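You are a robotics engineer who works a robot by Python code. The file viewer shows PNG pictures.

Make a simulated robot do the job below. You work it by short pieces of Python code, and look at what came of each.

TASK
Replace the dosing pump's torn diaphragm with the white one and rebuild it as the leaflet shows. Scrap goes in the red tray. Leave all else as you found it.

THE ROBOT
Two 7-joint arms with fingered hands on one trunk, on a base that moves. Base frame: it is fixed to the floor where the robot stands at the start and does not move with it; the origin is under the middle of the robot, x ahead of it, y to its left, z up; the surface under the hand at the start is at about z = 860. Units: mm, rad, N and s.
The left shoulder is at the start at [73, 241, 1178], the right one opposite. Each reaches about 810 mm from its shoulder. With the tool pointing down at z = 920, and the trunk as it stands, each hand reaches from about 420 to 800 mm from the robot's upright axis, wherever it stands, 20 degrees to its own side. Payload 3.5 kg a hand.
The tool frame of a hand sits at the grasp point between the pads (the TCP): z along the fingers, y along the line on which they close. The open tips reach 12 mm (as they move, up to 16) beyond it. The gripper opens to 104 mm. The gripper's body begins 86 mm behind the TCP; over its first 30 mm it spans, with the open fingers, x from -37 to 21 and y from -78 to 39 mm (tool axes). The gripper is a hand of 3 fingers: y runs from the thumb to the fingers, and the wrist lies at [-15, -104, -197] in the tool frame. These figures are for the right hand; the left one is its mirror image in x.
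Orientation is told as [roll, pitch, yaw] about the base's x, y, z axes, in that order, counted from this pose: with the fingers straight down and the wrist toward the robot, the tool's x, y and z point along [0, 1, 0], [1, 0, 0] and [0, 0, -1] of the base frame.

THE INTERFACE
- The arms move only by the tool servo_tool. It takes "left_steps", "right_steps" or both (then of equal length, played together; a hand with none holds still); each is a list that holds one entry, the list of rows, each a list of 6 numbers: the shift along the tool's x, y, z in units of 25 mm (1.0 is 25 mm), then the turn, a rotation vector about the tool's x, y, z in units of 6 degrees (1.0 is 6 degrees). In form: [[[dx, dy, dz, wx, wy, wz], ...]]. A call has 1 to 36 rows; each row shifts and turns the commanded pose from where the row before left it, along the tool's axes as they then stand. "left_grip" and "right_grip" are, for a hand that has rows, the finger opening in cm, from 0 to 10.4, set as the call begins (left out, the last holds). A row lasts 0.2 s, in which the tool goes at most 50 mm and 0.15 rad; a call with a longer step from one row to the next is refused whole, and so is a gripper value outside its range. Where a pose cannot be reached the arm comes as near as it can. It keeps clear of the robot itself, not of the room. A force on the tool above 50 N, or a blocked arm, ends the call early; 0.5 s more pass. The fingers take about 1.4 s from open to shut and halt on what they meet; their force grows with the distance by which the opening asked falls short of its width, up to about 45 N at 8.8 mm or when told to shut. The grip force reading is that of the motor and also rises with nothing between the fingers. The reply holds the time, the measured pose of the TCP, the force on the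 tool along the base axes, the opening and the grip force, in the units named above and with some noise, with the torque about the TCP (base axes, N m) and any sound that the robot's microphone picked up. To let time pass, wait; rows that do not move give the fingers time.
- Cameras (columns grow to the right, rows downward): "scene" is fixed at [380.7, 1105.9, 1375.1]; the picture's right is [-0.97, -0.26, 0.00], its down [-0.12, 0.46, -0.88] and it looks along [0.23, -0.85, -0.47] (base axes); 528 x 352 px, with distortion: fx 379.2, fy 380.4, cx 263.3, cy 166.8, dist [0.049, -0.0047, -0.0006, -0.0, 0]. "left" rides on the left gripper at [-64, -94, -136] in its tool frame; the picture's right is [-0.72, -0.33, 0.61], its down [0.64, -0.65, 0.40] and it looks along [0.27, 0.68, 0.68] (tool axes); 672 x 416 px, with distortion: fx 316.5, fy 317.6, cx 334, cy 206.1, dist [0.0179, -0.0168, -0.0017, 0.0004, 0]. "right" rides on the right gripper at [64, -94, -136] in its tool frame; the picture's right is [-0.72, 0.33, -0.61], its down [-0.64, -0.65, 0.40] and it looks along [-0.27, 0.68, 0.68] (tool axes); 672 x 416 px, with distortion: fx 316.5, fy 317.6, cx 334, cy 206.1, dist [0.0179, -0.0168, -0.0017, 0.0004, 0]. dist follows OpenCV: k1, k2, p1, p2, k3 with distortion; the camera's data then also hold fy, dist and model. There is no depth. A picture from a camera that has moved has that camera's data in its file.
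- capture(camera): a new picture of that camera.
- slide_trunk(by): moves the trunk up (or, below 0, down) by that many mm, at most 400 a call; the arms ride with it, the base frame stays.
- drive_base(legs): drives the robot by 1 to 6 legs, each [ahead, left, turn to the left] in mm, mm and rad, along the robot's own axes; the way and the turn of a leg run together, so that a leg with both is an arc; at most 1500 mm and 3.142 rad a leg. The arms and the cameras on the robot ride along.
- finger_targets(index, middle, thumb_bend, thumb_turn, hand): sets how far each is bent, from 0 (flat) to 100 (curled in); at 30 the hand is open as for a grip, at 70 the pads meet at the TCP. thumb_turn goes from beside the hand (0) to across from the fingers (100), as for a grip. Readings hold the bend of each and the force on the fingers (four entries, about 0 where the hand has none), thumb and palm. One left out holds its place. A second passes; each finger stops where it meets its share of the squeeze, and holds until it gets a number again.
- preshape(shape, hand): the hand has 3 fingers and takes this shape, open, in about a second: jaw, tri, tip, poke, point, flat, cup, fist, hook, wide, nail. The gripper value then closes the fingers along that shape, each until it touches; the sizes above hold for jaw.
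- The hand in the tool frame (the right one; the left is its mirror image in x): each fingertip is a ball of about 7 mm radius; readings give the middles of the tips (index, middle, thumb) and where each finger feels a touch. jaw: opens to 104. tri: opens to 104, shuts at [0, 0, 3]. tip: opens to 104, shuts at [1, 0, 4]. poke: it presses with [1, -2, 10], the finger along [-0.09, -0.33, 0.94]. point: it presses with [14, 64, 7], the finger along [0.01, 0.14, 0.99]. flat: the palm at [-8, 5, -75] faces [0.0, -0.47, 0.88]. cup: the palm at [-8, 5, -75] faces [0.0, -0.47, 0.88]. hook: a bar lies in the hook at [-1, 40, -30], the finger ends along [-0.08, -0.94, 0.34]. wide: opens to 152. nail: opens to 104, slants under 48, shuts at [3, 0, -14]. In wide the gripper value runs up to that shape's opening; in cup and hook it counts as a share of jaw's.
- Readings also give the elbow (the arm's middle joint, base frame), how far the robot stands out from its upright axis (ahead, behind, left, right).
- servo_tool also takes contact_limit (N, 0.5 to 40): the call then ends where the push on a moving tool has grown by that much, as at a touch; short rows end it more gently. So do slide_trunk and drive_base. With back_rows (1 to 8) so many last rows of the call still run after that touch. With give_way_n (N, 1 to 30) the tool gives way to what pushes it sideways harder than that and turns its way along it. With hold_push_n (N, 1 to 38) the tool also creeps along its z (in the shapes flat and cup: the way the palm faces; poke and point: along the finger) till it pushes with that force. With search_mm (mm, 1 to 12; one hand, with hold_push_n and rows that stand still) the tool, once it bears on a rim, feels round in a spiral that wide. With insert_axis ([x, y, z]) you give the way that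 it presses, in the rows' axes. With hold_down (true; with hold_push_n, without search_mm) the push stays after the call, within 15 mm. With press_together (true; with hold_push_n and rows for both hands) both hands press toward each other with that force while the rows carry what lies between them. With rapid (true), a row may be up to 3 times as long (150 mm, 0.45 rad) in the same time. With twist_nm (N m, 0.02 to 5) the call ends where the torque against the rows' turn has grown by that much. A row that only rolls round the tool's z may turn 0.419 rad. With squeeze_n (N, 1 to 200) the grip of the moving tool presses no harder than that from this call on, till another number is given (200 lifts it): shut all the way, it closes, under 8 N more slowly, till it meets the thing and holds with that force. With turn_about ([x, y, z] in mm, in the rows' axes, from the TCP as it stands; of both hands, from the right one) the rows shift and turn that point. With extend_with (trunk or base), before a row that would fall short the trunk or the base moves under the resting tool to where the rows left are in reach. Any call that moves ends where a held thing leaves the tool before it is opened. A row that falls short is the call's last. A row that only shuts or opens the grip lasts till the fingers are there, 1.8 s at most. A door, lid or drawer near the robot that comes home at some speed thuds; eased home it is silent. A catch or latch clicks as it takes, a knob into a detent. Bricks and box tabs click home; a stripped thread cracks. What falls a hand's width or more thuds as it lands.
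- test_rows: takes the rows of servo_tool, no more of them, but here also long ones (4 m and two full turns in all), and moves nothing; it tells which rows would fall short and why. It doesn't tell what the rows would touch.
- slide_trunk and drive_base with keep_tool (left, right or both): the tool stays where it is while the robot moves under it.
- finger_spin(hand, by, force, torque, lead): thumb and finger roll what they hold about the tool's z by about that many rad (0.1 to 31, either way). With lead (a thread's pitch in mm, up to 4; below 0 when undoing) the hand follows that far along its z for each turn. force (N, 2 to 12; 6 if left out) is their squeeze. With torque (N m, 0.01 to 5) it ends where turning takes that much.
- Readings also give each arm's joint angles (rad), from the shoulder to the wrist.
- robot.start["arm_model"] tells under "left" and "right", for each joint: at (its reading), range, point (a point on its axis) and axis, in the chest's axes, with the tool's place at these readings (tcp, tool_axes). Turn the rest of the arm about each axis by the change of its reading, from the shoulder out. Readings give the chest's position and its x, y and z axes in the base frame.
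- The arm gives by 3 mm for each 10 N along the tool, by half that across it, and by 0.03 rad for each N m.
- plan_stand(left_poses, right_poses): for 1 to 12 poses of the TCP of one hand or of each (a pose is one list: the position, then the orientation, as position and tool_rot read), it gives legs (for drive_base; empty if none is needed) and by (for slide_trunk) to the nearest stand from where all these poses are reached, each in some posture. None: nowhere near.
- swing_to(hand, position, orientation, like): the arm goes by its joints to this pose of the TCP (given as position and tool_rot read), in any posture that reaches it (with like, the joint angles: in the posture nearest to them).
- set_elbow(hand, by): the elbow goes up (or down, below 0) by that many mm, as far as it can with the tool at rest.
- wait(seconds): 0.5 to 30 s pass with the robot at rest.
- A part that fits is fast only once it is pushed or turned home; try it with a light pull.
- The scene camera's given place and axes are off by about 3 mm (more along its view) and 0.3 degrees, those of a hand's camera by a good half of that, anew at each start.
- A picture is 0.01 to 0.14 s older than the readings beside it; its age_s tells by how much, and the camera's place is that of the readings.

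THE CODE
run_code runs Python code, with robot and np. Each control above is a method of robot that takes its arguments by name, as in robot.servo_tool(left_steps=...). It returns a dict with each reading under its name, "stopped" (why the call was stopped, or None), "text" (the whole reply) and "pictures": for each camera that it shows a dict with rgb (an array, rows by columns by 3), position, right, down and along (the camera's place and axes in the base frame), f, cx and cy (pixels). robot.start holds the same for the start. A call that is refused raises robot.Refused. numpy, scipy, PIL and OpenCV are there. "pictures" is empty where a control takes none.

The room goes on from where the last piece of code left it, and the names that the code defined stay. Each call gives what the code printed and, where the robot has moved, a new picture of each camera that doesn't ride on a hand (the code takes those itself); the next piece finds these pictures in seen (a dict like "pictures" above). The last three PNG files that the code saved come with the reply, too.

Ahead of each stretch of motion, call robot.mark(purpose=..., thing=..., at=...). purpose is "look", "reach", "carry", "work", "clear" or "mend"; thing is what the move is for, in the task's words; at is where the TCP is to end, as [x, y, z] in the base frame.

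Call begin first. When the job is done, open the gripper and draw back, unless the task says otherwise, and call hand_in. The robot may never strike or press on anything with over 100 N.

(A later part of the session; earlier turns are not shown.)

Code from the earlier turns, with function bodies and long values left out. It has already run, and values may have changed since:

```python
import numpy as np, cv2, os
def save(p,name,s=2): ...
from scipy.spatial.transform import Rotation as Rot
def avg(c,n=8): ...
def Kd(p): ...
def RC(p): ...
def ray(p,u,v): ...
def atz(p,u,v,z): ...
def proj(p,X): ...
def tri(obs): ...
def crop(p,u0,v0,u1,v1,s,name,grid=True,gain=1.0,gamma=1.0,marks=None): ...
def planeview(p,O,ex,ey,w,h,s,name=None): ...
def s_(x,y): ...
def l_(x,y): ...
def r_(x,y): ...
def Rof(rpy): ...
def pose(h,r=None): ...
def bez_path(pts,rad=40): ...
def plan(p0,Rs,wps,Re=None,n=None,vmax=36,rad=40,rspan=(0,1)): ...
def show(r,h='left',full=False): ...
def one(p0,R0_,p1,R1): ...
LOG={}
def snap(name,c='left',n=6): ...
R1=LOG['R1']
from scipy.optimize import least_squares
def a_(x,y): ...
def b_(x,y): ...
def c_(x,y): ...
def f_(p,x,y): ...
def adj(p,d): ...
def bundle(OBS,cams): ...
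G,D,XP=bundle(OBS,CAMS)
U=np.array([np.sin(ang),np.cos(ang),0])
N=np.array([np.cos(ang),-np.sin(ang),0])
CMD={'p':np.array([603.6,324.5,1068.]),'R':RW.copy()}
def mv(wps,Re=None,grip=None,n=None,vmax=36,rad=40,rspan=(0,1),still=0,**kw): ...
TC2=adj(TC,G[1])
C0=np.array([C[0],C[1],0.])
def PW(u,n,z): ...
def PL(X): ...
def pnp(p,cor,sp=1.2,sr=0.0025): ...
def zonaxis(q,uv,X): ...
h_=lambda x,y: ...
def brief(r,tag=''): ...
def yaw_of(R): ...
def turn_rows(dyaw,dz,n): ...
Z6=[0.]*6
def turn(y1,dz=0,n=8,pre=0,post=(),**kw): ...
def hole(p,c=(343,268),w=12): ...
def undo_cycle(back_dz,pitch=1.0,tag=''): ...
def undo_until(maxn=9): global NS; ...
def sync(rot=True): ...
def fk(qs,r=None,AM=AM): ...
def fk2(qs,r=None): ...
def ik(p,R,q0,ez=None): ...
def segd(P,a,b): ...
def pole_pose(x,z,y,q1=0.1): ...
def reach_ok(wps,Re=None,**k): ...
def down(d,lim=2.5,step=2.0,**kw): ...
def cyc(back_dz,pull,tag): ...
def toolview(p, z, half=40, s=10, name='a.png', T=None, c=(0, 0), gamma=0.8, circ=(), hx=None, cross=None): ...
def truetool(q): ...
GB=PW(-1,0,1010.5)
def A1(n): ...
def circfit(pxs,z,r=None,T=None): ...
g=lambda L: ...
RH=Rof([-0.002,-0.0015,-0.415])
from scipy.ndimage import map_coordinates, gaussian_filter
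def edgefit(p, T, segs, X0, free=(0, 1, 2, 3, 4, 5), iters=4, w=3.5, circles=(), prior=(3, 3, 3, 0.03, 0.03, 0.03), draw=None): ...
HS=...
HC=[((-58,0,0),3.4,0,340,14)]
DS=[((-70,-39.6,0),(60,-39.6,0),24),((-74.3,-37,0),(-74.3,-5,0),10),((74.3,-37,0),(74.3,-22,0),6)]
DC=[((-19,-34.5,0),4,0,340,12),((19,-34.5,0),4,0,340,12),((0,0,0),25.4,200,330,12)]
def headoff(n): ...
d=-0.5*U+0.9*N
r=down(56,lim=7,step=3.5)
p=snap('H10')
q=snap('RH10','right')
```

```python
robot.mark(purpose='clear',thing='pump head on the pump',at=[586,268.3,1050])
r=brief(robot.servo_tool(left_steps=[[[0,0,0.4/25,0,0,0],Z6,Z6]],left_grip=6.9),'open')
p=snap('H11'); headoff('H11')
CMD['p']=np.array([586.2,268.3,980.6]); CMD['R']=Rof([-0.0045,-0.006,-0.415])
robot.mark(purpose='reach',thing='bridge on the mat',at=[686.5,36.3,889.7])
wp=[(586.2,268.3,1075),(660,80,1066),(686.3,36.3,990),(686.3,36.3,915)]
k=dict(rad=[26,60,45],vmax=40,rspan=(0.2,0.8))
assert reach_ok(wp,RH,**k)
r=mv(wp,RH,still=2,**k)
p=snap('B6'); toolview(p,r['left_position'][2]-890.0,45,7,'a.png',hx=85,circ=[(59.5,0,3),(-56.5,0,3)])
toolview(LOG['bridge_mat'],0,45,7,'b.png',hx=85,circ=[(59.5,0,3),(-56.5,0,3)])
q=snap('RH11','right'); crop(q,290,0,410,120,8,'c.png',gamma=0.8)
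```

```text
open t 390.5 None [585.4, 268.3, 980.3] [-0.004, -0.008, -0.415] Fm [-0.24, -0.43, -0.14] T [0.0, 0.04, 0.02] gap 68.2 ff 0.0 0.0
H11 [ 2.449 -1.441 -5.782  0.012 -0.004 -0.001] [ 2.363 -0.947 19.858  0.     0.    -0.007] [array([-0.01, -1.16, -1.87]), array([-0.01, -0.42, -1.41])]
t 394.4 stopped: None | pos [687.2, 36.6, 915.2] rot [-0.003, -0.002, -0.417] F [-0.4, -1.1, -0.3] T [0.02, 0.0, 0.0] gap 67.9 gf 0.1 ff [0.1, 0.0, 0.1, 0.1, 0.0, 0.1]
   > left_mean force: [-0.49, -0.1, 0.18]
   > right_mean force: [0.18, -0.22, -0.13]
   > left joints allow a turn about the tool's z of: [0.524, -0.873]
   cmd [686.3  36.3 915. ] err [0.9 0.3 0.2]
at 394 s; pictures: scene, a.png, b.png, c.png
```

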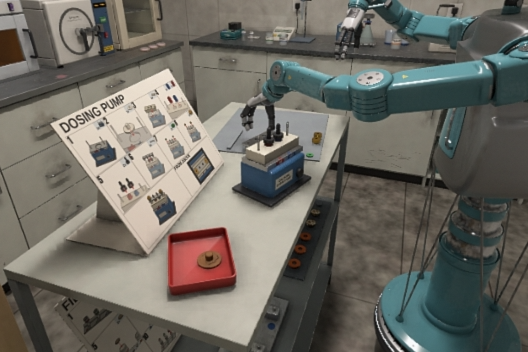

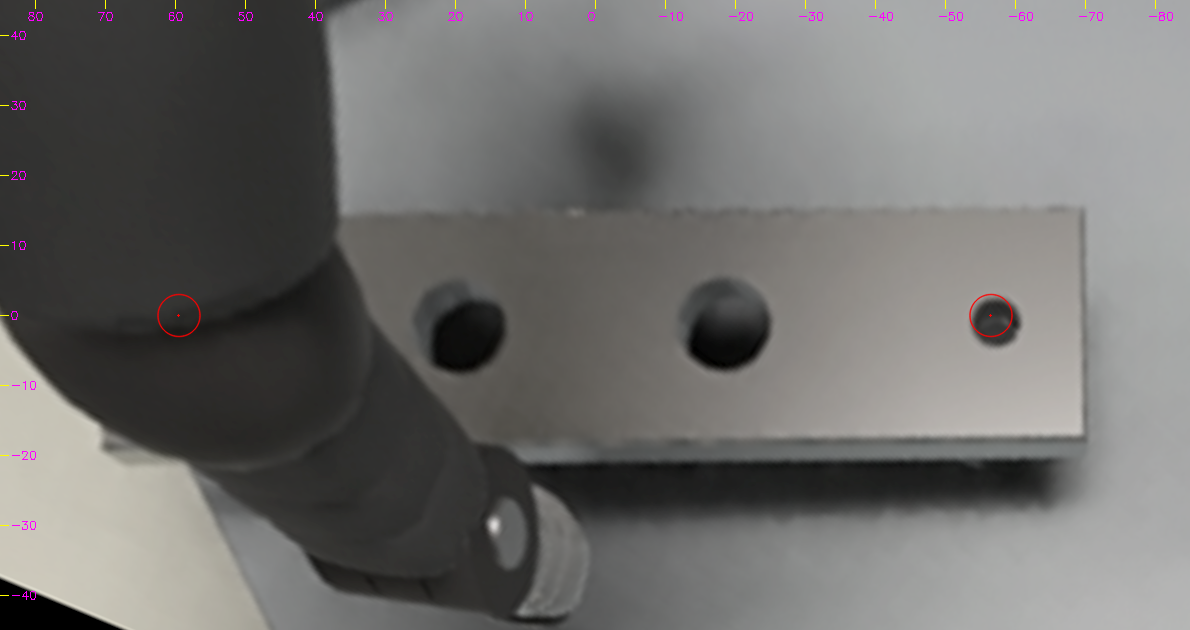

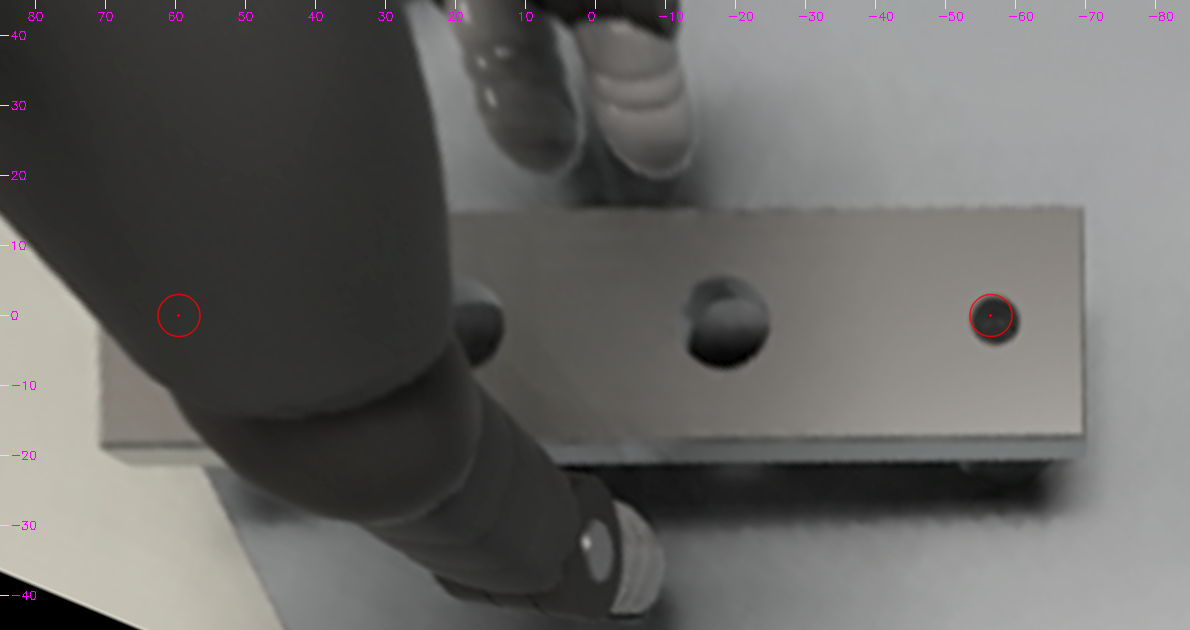

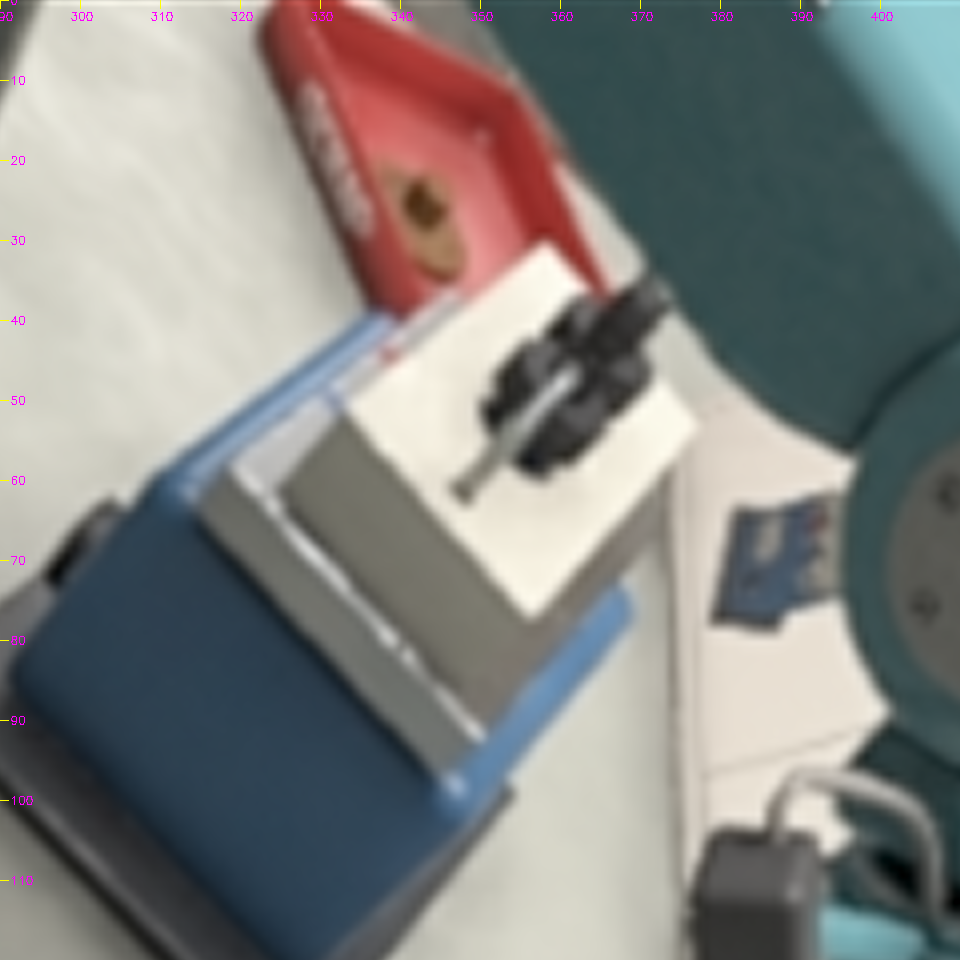

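```python
mv([(686.2,36.3,889.8)],n=4,grip=5.0)
r=brief(robot.servo_tool(left_steps=[[Z6]*3],left_grip=0,squeeze_n=14),'shut'); print(r['left_fingertips'],r.get('left_touch'),r['left_finger forces'])
p=snap('B7'); crop(p,270,140,520,360,4.5,'b.png',gamma=0.8)
robot.mark(purpose='carry',thing='bridge onto the studs',at=[GB[0],GB[1],1011])
wp=[(686.2,36.3,985),(660,75,1076),(GB[0],GB[1],1078),(GB[0],GB[1],1055)]
k=dict(rad=[45,60,18],vmax=30)
if r['left_finger forces'][4]>8 and reach_ok(wp,RH,**k):
    r=mv(wp,RH,still=2,**k); print(r['left_joint angles'],r['left_elbow'])
    p=snap('B8'); crop(p,270,140,520,360,4.5,'a.png',gamma=0.8)
    q=snap('RB8','right'); crop(q,320,0,410,90,10,'c.png',gamma=0.8)
```

```text
t 395.7 stopped: None | pos [685.2, 36.2, 889.7] rot [-0.003, -0.002, -0.417] F [-0.6, 0.8, 0.0] T [0.01, 0.0, -0.02] gap 46.6 gf 0.1 ff [0.1, 0.0, 0.0, 0.1, 0.0, 0.0]
   > left joints allow a turn about the tool's z of: [0.349, -0.873]
   cmd [686.2  36.3 889.8] err [-1.  -0.1 -0.1]
shut t 397.3 None [685.0, 36.4, 889.3] [0.0, 0.0, -0.414] Fm [0.14, -0.06, 0.07] T [-0.04, -0.02, 0.03] gap 29.4 ff 9.0 13.1
[[-6.2, 19.3, 4.2], [11.7, 21.2, 2.6], [-0.1, -23.2, 2.4]] [[-5.6, 16.0, 3.6], [10.7, 15.1, 2.9], [-0.9, -18.1, 3.6]] [9.0, 3.6, 0.0, 0.0, 13.1, 0.1]
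t 402.0 stopped: None | pos [584.5, 269.1, 1054.1] rot [-0.002, -0.002, -0.414] F [0.5, -0.2, -3.5] T [-0.02, -0.02, -0.01] gap 29.0 gf 14.2 ff [9.7, 3.5, 0.1, 0.0, 13.1, 0.0]
   > left_mean force: [0.14, -0.13, -3.03]
   > left_touch: [[-5.6, 14.9, 3.1], [11.0, 15.5, 4.4], [-1.2, -18.8, 3.0]]
   > right_mean force: [-0.3, -0.03, 0.01]
   > left joints allow a turn about the tool's z of: [1.571, -2.618]
   cmd [ 584.4  269.  1055. ] err [ 0.1  0.1 -0.9]
[1.602, 0.949, -1.168, 1.653, 1.36, -1.255, 0.269] [267.8, 469.4, 1168.5]
at 402 s; pictures: scene, b.png, a.png, c.png
```

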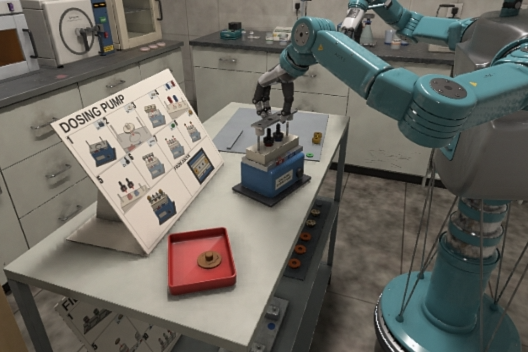

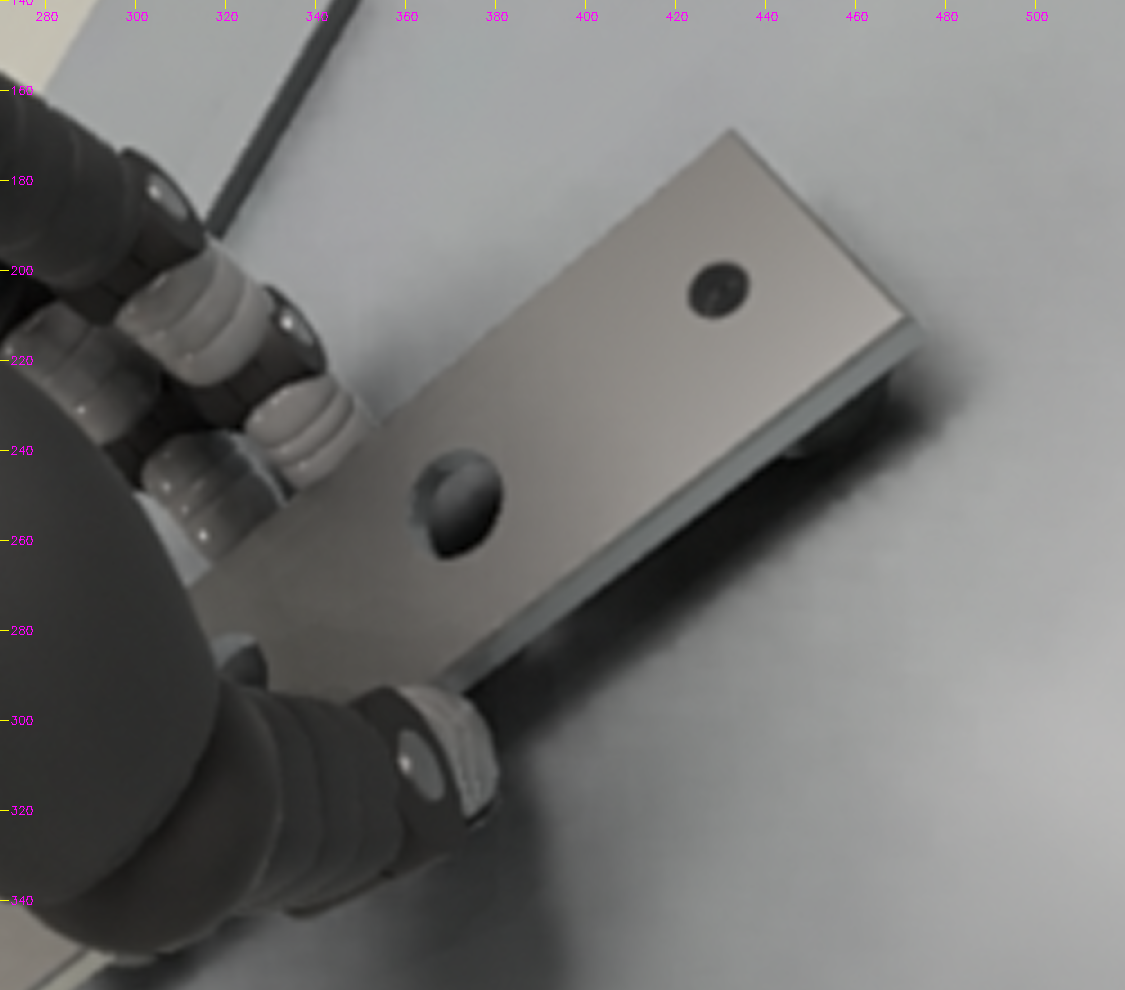

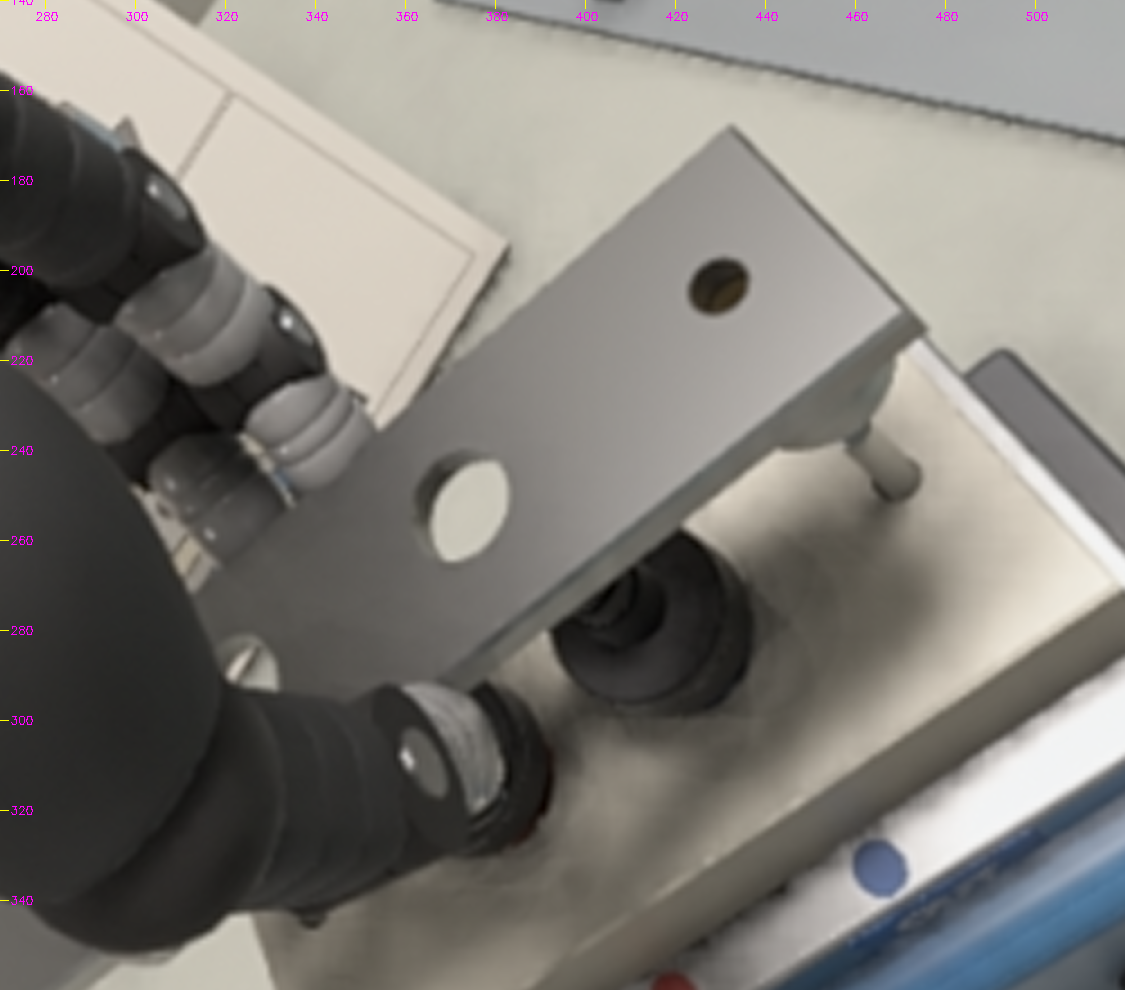

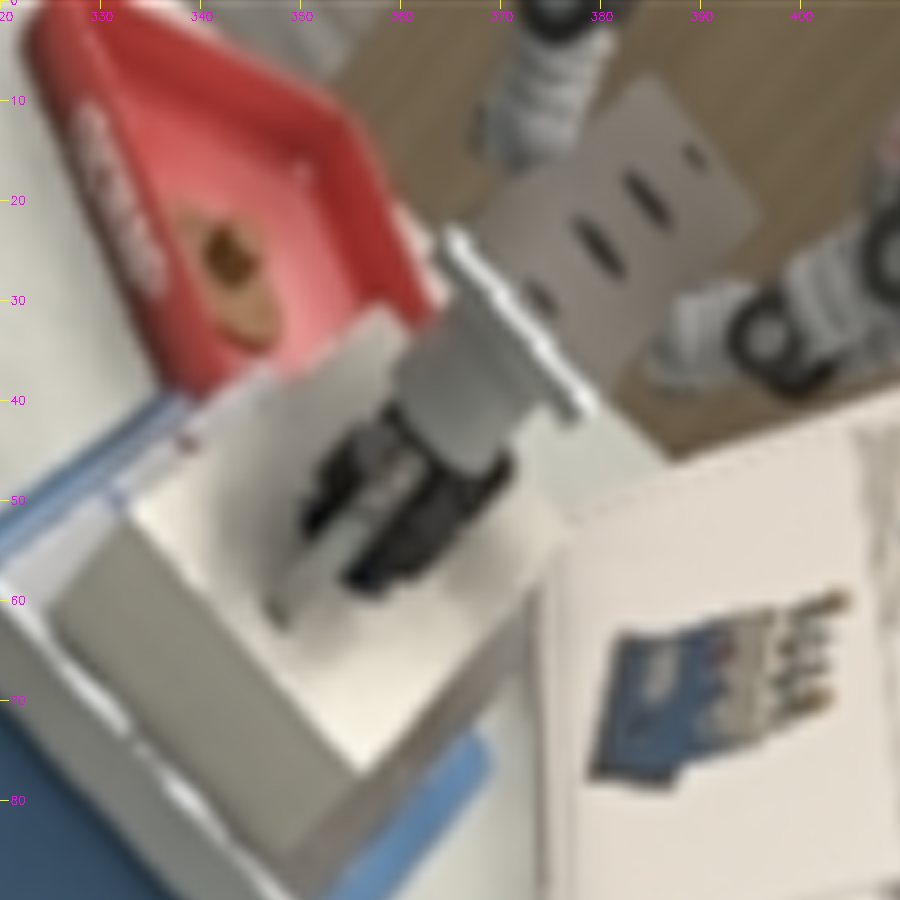

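```python
BS=[((-70,-15,0),(-70,15,0),12),((-68,16.3,0),(-14,16.3,0),18),((-68,-16.3,0),(-12,-16.3,0),16),((-68,-16.3,4.2),(-14,-16.3,4.2),12),((70,-15,0),(70,-2,0),6),((56,-16.3,0),(68,-16.3,0),5),((56,-16.3,4.2),(68,-16.3,4.2),5)]
BC=[((-58,0,0),3.4,0,340,14),((-19,0,0),6.4,0,340,16)]
def broff(n,draw=False):
    x,e,o=edgefit(LOG[n],TC2,BS,[1,-1,0.5,0,0,0],circles=BC,draw=(240,140,560,410,4,'a.png') if draw else None,iters=5)
    z=LOG[n]['r']['left_position'][2]-960.4
    y,e2,o2=edgefit(LOG[n],TC2,DS,[1.5,-.3,z,0,0,0],circles=DC[:2],free=(0,1,2,5),draw=(240,140,560,410,4,'b.png') if draw else None)
    Rh=Rot.from_rotvec(x[3:]).as_matrix(); Rp=Rot.from_rotvec(y[3:]).as_matrix()
    print(n,x.round(3),round(e,2),y.round(3),[(Rh@[u,0,25]+x[:3]-(Rp@[u,0,-24.4]+y[:3])).round(2) for u in (-58,58)])
for n in ['B2','B3','B4']: broff(n)
broff('B8',True)
```

```text
B2 [ 0.294 -1.433 -0.667  0.007 -0.001 -0.011] 0.28 [ 1.065  0.259 50.041  0.     0.    -0.011] [array([-0.8 , -1.9 , -1.37]), array([-0.8 , -1.81, -1.24])]
B3 [ 0.273 -3.179 -1.686  0.043 -0.035  0.008] 0.37 [ 1.369  0.001 75.64   0.     0.    -0.011] [array([ -1.93,  -5.32, -29.98]), array([ -1.99,  -3.21, -25.95])]
B4 [ 0.134 -2.763 -0.907  0.033 -0.014 -0.006] 0.31 [ 2.146 -0.528 97.381  0.     0.    -0.011] [array([ -2.37,  -3.35, -49.72]), array([ -2.37,  -2.76, -48.08])]
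B8 [-0.18  -3.435 -1.118  0.029 -0.039 -0.007] 0.21 [ 2.249  0.948 93.447  0.     0.    -0.011] [array([ -3.37,  -5.33, -47.46]), array([ -3.45,  -4.89, -42.93])]
at 402 s; pictures: a.png, b.png
```

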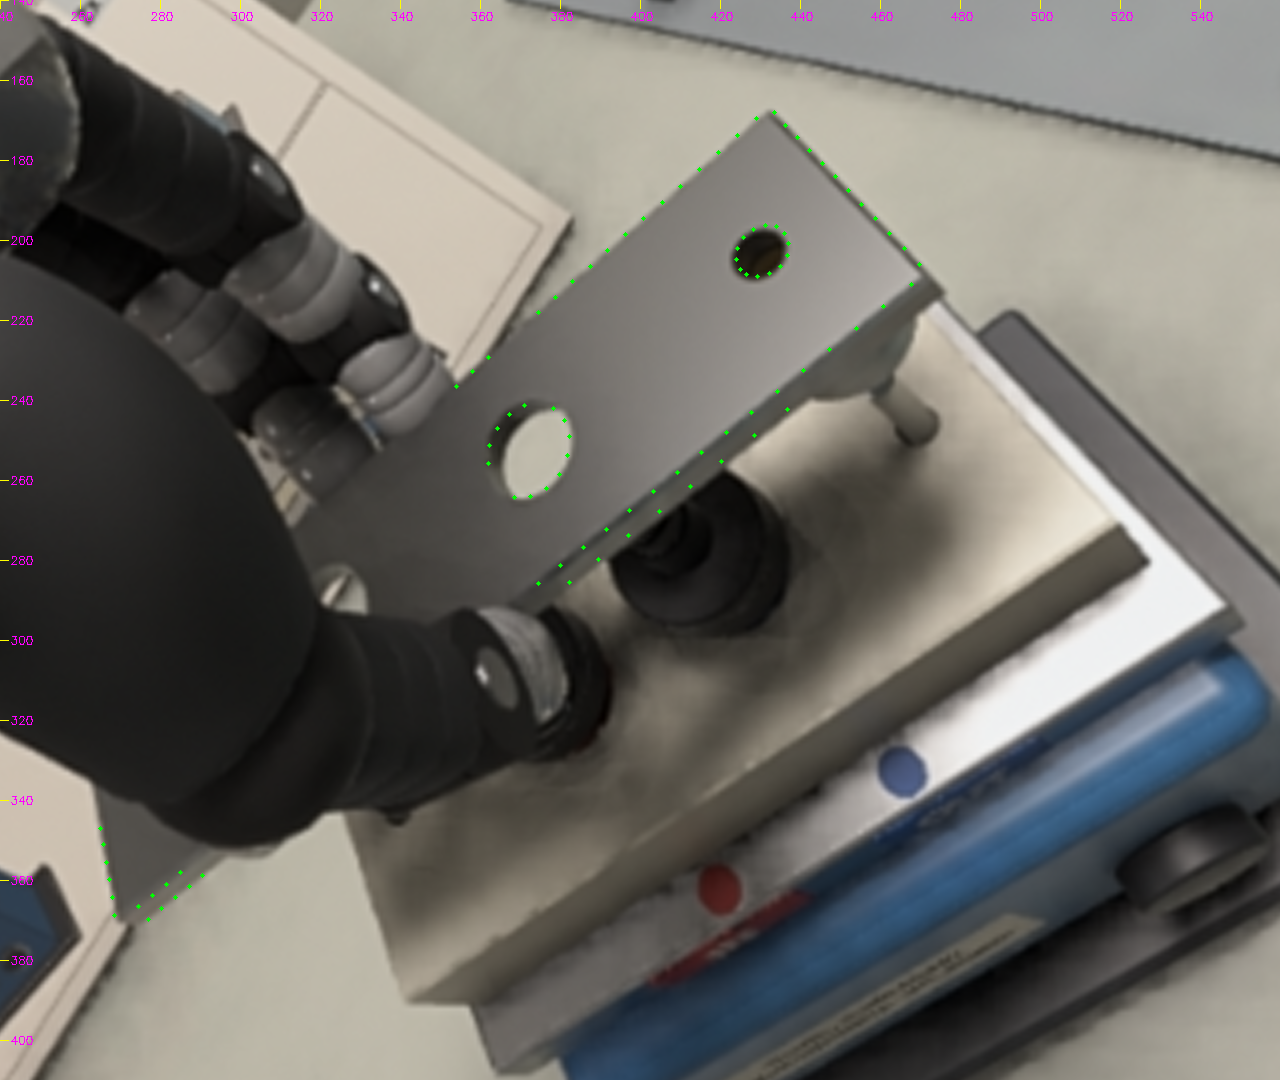

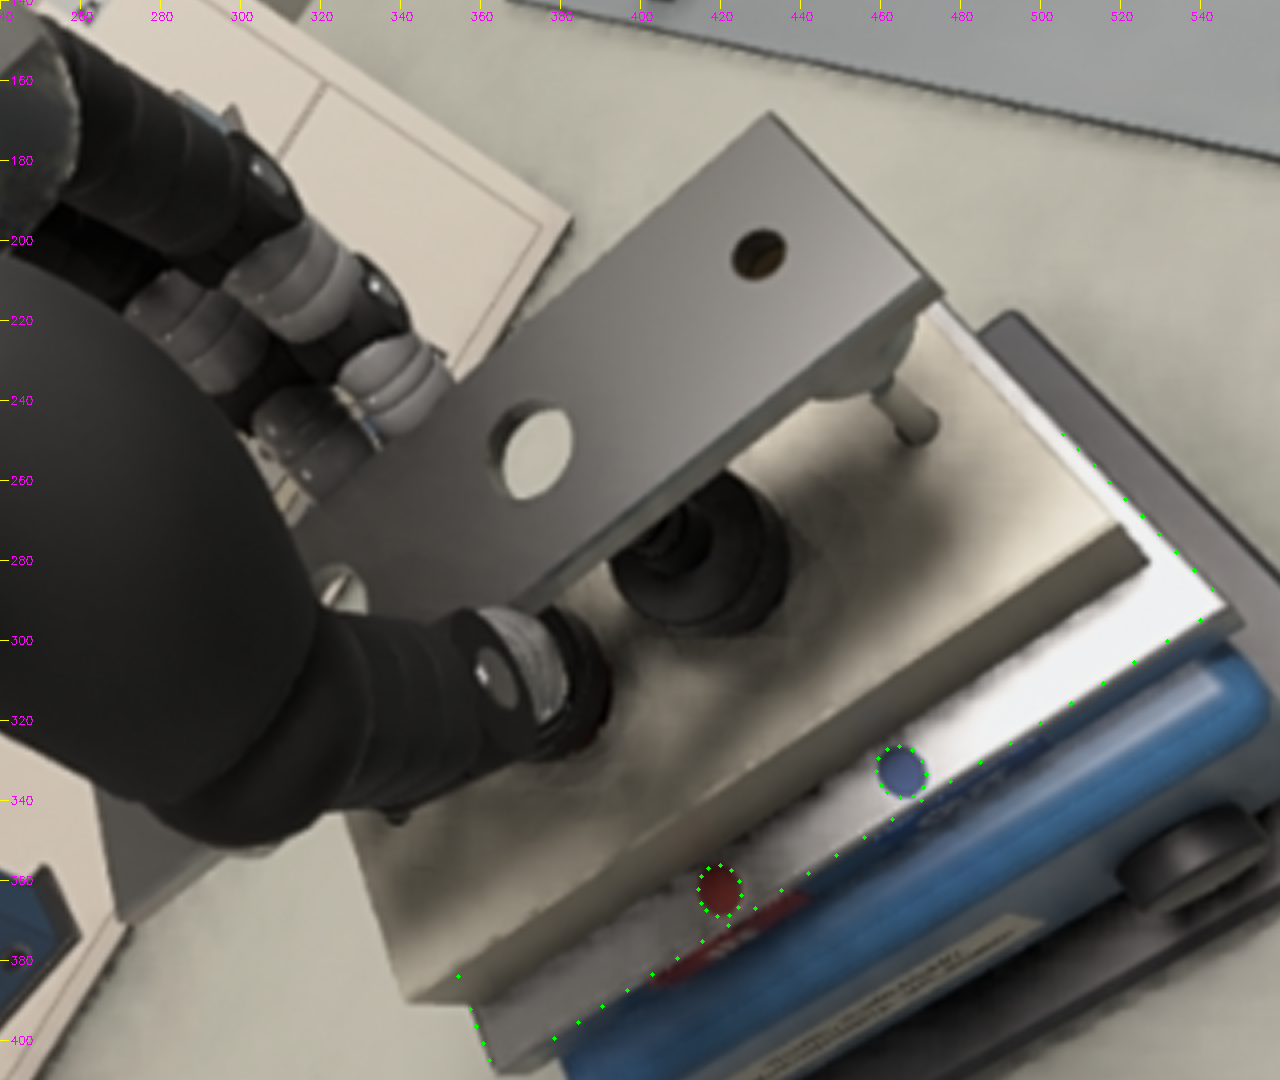

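```python
def pumpcam(p):
    q=adj(p,G[2]+D[4]); Rw=np.array([U,N,[0,0,-1.]]); T=dict(q); T['position']=Rw@(q['position']-C0-[0,0,960.4])
    M=RC(q)@Rw.T; T['right'],T['down'],T['along']=M; return T
TRp=pumpcam(R1)
STAT=[((-71,-27,-24.4),(-71,27,-24.4),14),((-69,29,-24.4),(-20,29,-24.4),10),((-71,29,-22),(-71,29,-4),6),((-71,-29,-22),(-71,-29,-4),6),((-74.3,-37,11),(-74.3,37,11),14),((-88,-60,96),(-88,60,96),14)]
BT=[((-65,16.3,0),(-20,16.3,0),8),((35,16.3,0),(66,16.3,0),6),((-65,-16.3,0),(-25,-16.3,0),8),((35,-16.3,0),(66,-16.3,0),6),((70,-14,0),(70,14,0),10),((-70,-14,0),(-70,14,0),8)]
for n,z in [('RB2',-49.4),('RB3',-74),('RB8',-93)]:
    s0,e0,o0=edgefit(LOG[n],TRp,STAT,[0,0,0,0,0,0],free=(1,2),w=2.5)
    x,e,o=edgefit(LOG[n],TRp,BT,[0,s0[1],z+s0[2],0,0,0],free=(1,2,4,5),w=2.0,draw=(320,0,410,90,10,'a.png'))
    print(n,s0.round(2),x.round(3),round(e,2),'rel n,z',(x[1:3]-s0[1:3]).round(2))
```

```text
RB2 [ 0.   -0.67  1.83  0.    0.    0.  ] [  0.     -1.742 -49.37    0.      0.012   0.001] 0.3 rel n,z [ -1.07 -51.2 ]
RB3 [ 0.   -0.8   1.55  0.    0.    0.  ] [  0.     -1.877 -73.822   0.      0.009  -0.007] 0.1 rel n,z [ -1.08 -75.37]
RB8 [ 0.   -0.82  1.13  0.    0.    0.  ] [  0.     -3.744 -91.555   0.     -0.009  -0.014] 0.1 rel n,z [ -2.92 -92.68]
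at 402 s; pictures: a.png
```

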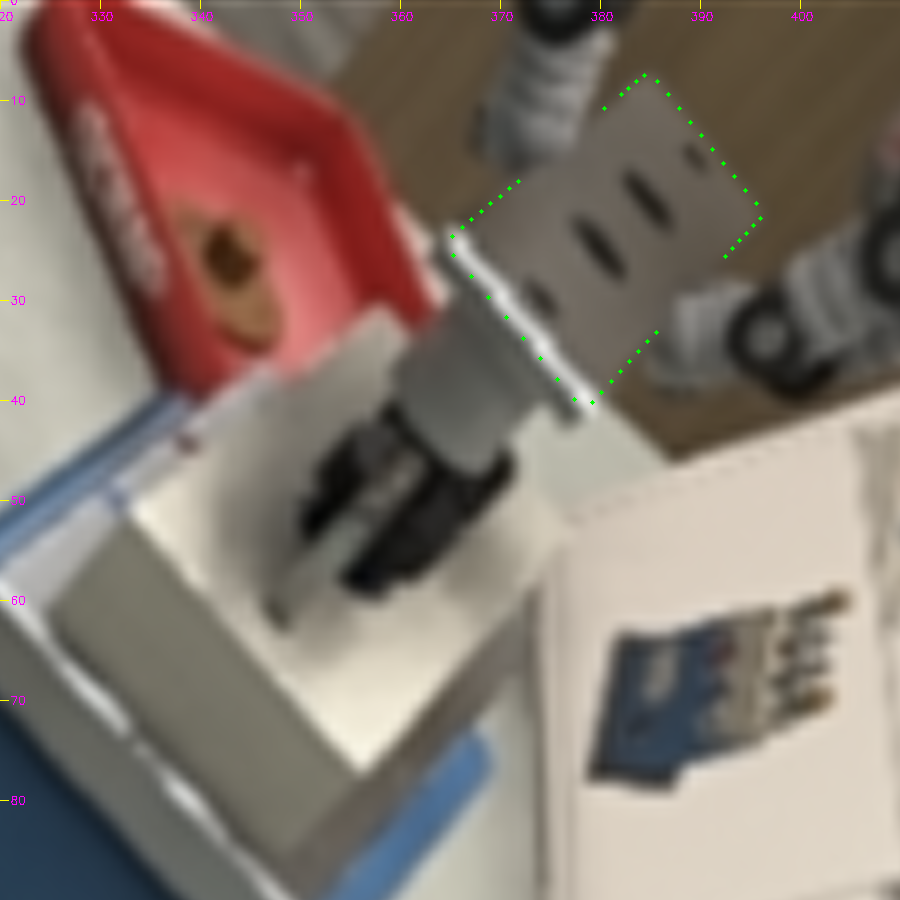

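```python
d=0.5*U+1.8*N
RB_=RH@Rot.from_rotvec([0,0.015,0.003]).as_matrix()
tgt=CMD['p']+d
robot.mark(purpose='work',thing='bridge: slide down the studs over the nozzles',at=[tgt[0],tgt[1],1011])
mv([tgt+[0,0,-1.5]],RB_,n=2)
def vdown(dz,lim,step):
    n=int(np.ceil(dz/step)); v=CMD['R'].T@np.array([0,0,-dz/n])/25
    r=show(robot.servo_tool(left_steps=[[[float(v[0]),float(v[1]),float(v[2]),0,0,0]]*n],contact_limit=lim))
    CMD['p']=np.array([CMD['p'][0],CMD['p'][1],r['left_position'][2]]) if r['stopped'] else CMD['p']-[0,0,dz]
    return r
r=vdown(16,3.5,1.2); print(r['left_finger forces'])
p=snap('B9'); broff('B9'); crop(p,270,140,520,360,4.5,'a.png',gamma=0.8)
q=snap('RB9','right'); crop(q,320,0,410,90,10,'c.png',gamma=0.8)
```

```text
t 402.8 stopped: None | pos [586.3, 268.1, 1052.1] rot [0.009, -0.001, -0.415] F [0.4, -0.1, -2.9] T [0.02, -0.02, 0.02] gap 29.0 gf 14.1 ff [9.6, 3.4, 0.0, 0.0, 13.0, 0.0]
   > left_touch: [[-6.6, 15.1, 3.8], [11.1, 14.1, 3.8], [-2.3, -18.9, 3.1]]
   > left joints allow a turn about the tool's z of: [1.396, -2.618]
   cmd [ 586.3  268.7 1053.5] err [ 0.  -0.6 -1.4]
t 405.9 stopped: None | pos [587.5, 269.2, 1036.0] rot [0.01, -0.002, -0.414] F [-0.4, -0.7, -3.9] T [-0.02, 0.01, 0.0] gap 27.9 gf 14.5 ff [9.0, 3.5, 0.0, 0.0, 12.5, 0.1]
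   > left_touch: [[-6.2, 15.7, 4.6], [10.5, 14.9, 4.0], [0.5, -19.8, 3.0]]
   > left joints allow a turn about the tool's z of: [1.396, -2.618]
[9.0, 3.5, 0.0, 0.0, 12.5, 0.1]
B9 [ 0.01  -3.555 -1.011  0.024 -0.041  0.   ] 0.29 [-0.091 -1.748 77.389  0.     0.    -0.014] [array([ -0.87,  -3.2 , -31.38]), array([ -0.95,  -1.63, -26.68])]
at 406 s; pictures: scene, a.png, c.png
```

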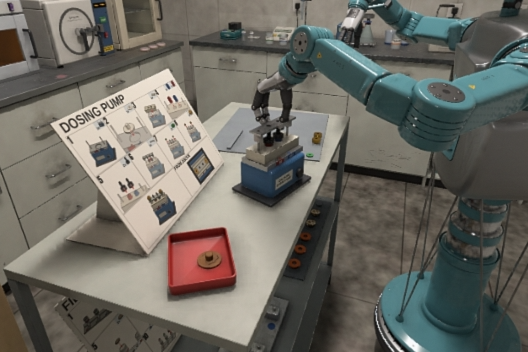

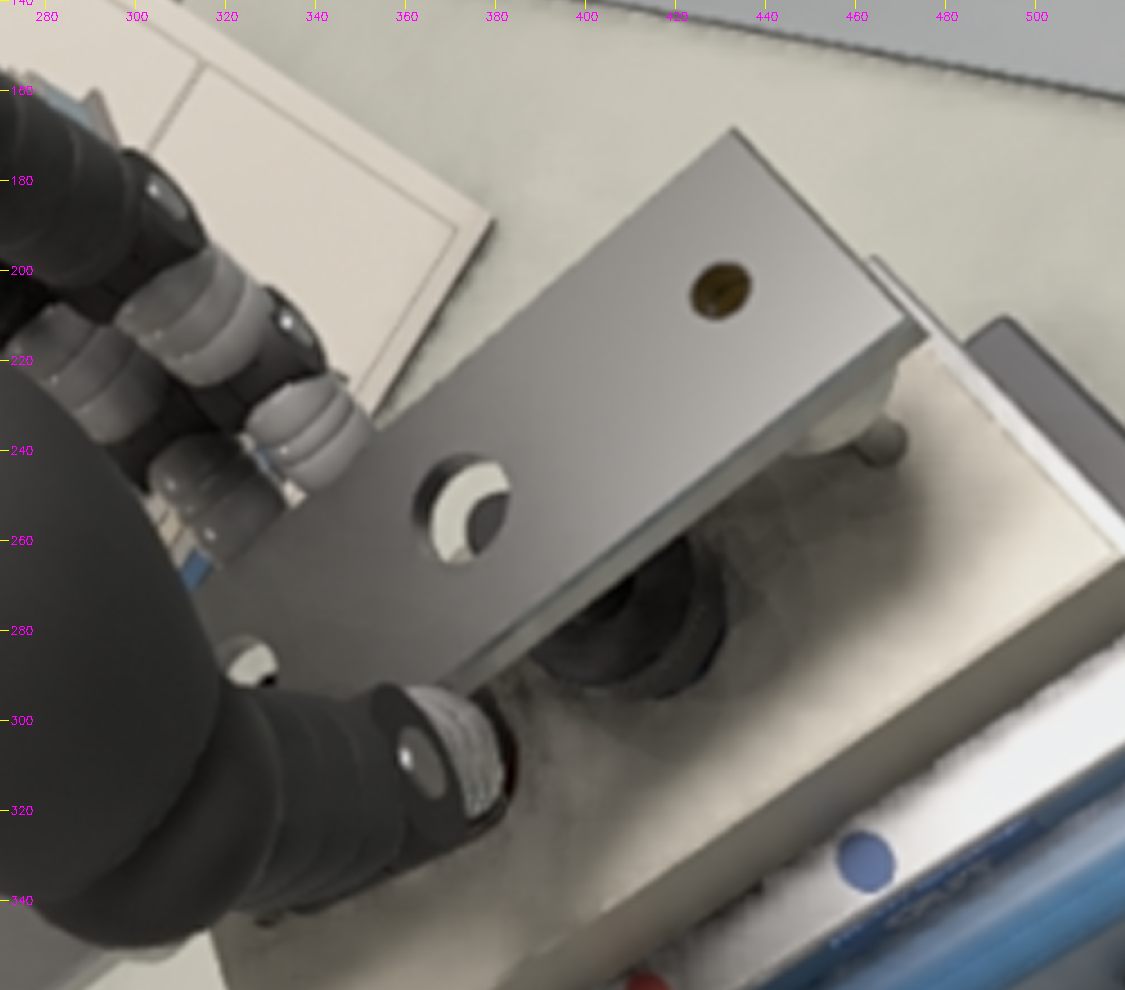

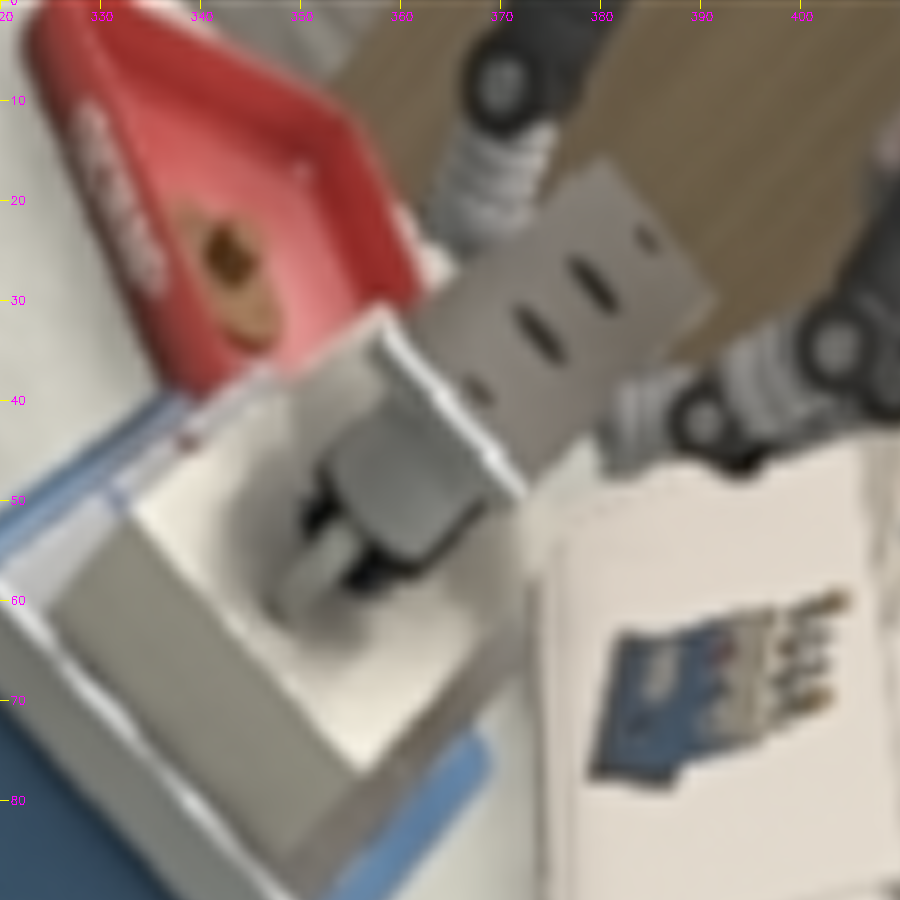

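```python
n=15; v=CMD['R'].T@(np.array([0,0,-30.0])-0.7*N)/n/25
r=show(robot.servo_tool(left_steps=[[[float(v[0]),float(v[1]),float(v[2]),0,0,0]]*n],contact_limit=5)); print(r['left_finger forces'])
CMD['p']=np.array([CMD['p'][0]-0.55,CMD['p'][1]+0.25,r['left_position'][2]])
p=snap('B10'); broff('B10'); crop(p,270,140,520,360,4.5,'a.png',gamma=0.8)
q=snap('RB10','right'); crop(q,320,0,410,90,10,'c.png',gamma=0.8)
```

```text
t 409.7 stopped: stopped in row 15 (left hand): the force on the tool changed by as much as was asked; the commanded pose now lies on the row's line, as far along as the tool got | pos [585.3, 268.7, 1010.9] rot [0.01, -0.003, -0.414] F [-0.5, -0.8, -0.9] T [-0.02, -0.01, 0.01] gap 27.9 gf 14.3 ff [8.9, 4.1, 0.0, 0.0, 13.0, 0.0]
   > left_touch: [[-5.9, 15.8, 3.8], [12.1, 15.3, 3.0], [0.5, -18.2, 2.2]]
   > left joints allow a turn about the tool's z of: [1.571, -2.793]
   > stopped in row 15 (left hand): the force on the tool changed by as much as was asked; the commanded pose now lies on the row's line, as far along as the tool got
[8.9, 4.1, 0.0, 0.0, 13.0, 0.0]
B10 [-0.152 -3.082 -0.842  0.017 -0.019 -0.01 ] 0.2 [ 0.258 -1.251 51.162  0.     0.    -0.014] [array([-0.89, -2.47, -3.73]), array([-0.9 , -2.01, -1.49])]
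at 410 s; pictures: scene, a.png, c.png
```

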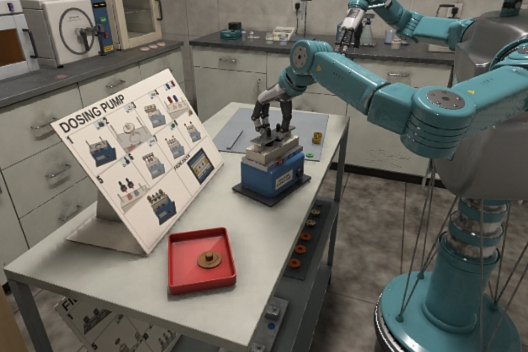

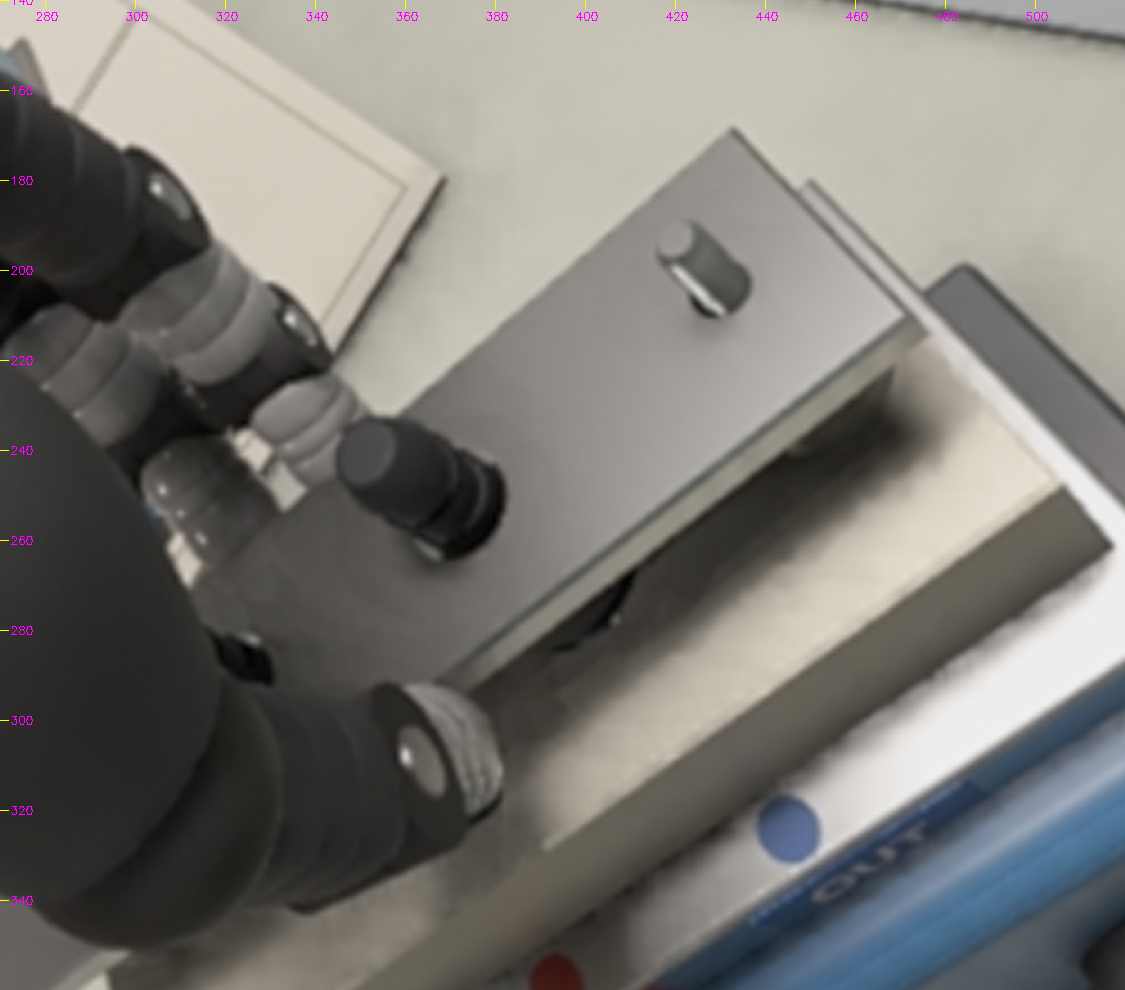

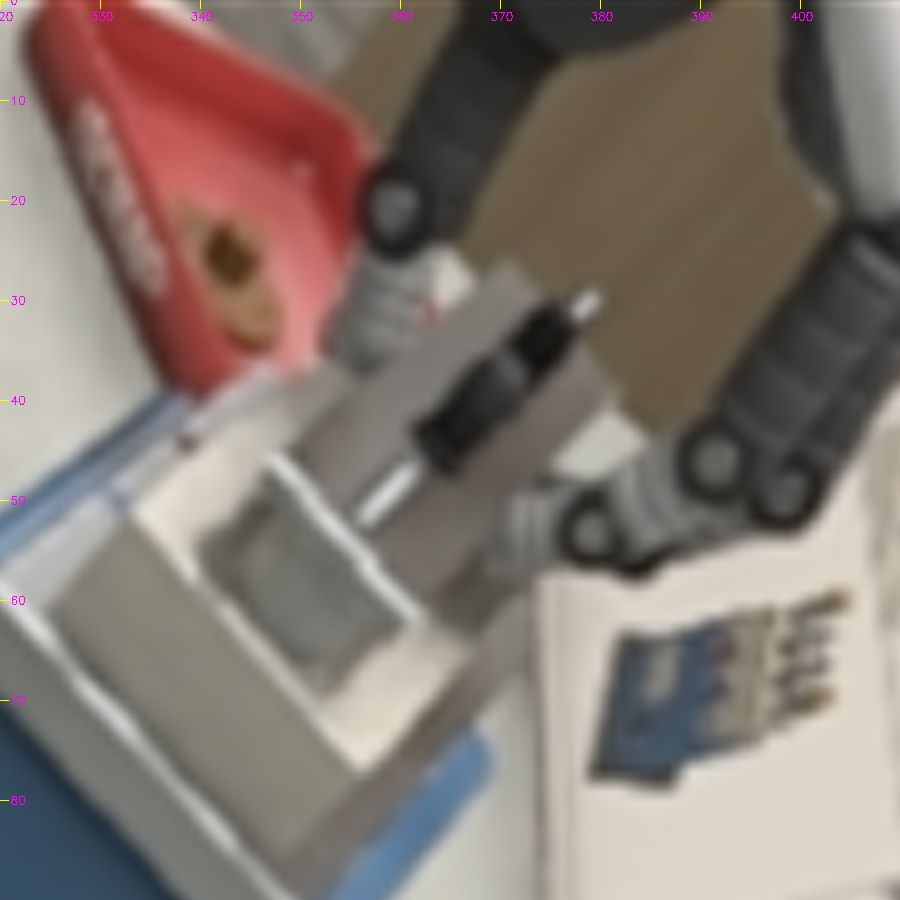

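```python
robot.mark(purpose='clear',thing='bridge on the pump',at=[585.5,268.8,1050])
r=brief(robot.servo_tool(left_steps=[[[0,0,0.4/25,0,0,0],Z6,Z6]],left_grip=5.0),'open')
p=snap('B11'); broff('B11')
CMD['p']=np.array([585.5,268.8,1010.5]); CMD['R']=Rof([0.01,-0.002,-0.414])
robot.mark(purpose='reach',thing='green washer on the mat',at=[572,82,859])
wp=[(585.5,268.8,1070),(573,110,1055),(571.5,82,980),(571.5,82,920)]
k=dict(rad=[24,60,45],vmax=40,rspan=(0.2,0.8))
assert reach_ok(wp,RH,**k)
r=mv(wp,RH,**k)
r=brief(robot.preshape(shape='nail',hand='left'),'nail')
r=mv([(571.5,82,878)],n=5,grip=3.2,still=2); print(r['left_fingertips'])
p=snap('WA1'); toolview(p,r['left_position'][2]-869.3,25,14,'a.png',circ=[(-2,0,11.3)])
toolview(LOG['WL_mat'],859.8-869.3,25,14,'b.png',circ=[(-2,0,11.3)])
```

```text
open t 411.5 None [587.6, 270.1, 1009.7] [0.01, -0.002, -0.414] Fm [0.38, 0.0, 0.5] T [0.01, -0.01, 0.0] gap 48.5 ff 0.1 0.0
B11 [-0.157 -3.068 -1.873  0.016 -0.02  -0.01 ] 0.13 [ 0.24  -1.224 50.221  0.     0.    -0.014] [array([-0.89, -2.48, -3.85]), array([-0.9 , -1.99, -1.56])]
t 414.4 stopped: None | pos [570.9, 82.3, 919.3] rot [-0.002, 0.001, -0.421] F [0.1, -0.7, 0.0] T [0.02, 0.0, -0.01] gap 48.6 gf 0.0 ff [0.0, 0.1, 0.1, 0.1, 0.0, 0.0]
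   > left joints allow a turn about the tool's z of: [1.745, -2.269]
   cmd [571.5  82.  920. ] err [-0.6  0.3 -0.7]
nail t 415.3 None [571.4, 81.8, 918.6] [-0.002, 0.001, -0.421] Fm None T [0.02, 0.02, 0.01] gap 93.2 ff 0.1 0.1
t 417.4 stopped: None | pos [572.7, 82.8, 877.8] rot [-0.002, 0.001, -0.421] F [0.0, -0.7, 0.0] T [-0.02, 0.0, -0.03] gap 30.3 gf 0.0 ff [0.0, 0.1, 0.1, 0.0, 0.1, 0.0]
   > left_mean force: [0.11, 0.38, 0.02]
   > right_mean force: [-0.08, 0.27, -0.29]
   > left joints allow a turn about the tool's z of: [1.571, -2.094]
   cmd [571.5  82.  878. ] err [ 1.2  0.8 -0.2]
[[-2.1, 22.1, -13.7], [9.1, -4.1, -48.5], [-0.8, -23.6, -14.9]]
at 417 s; pictures: scene, a.png, b.png
```

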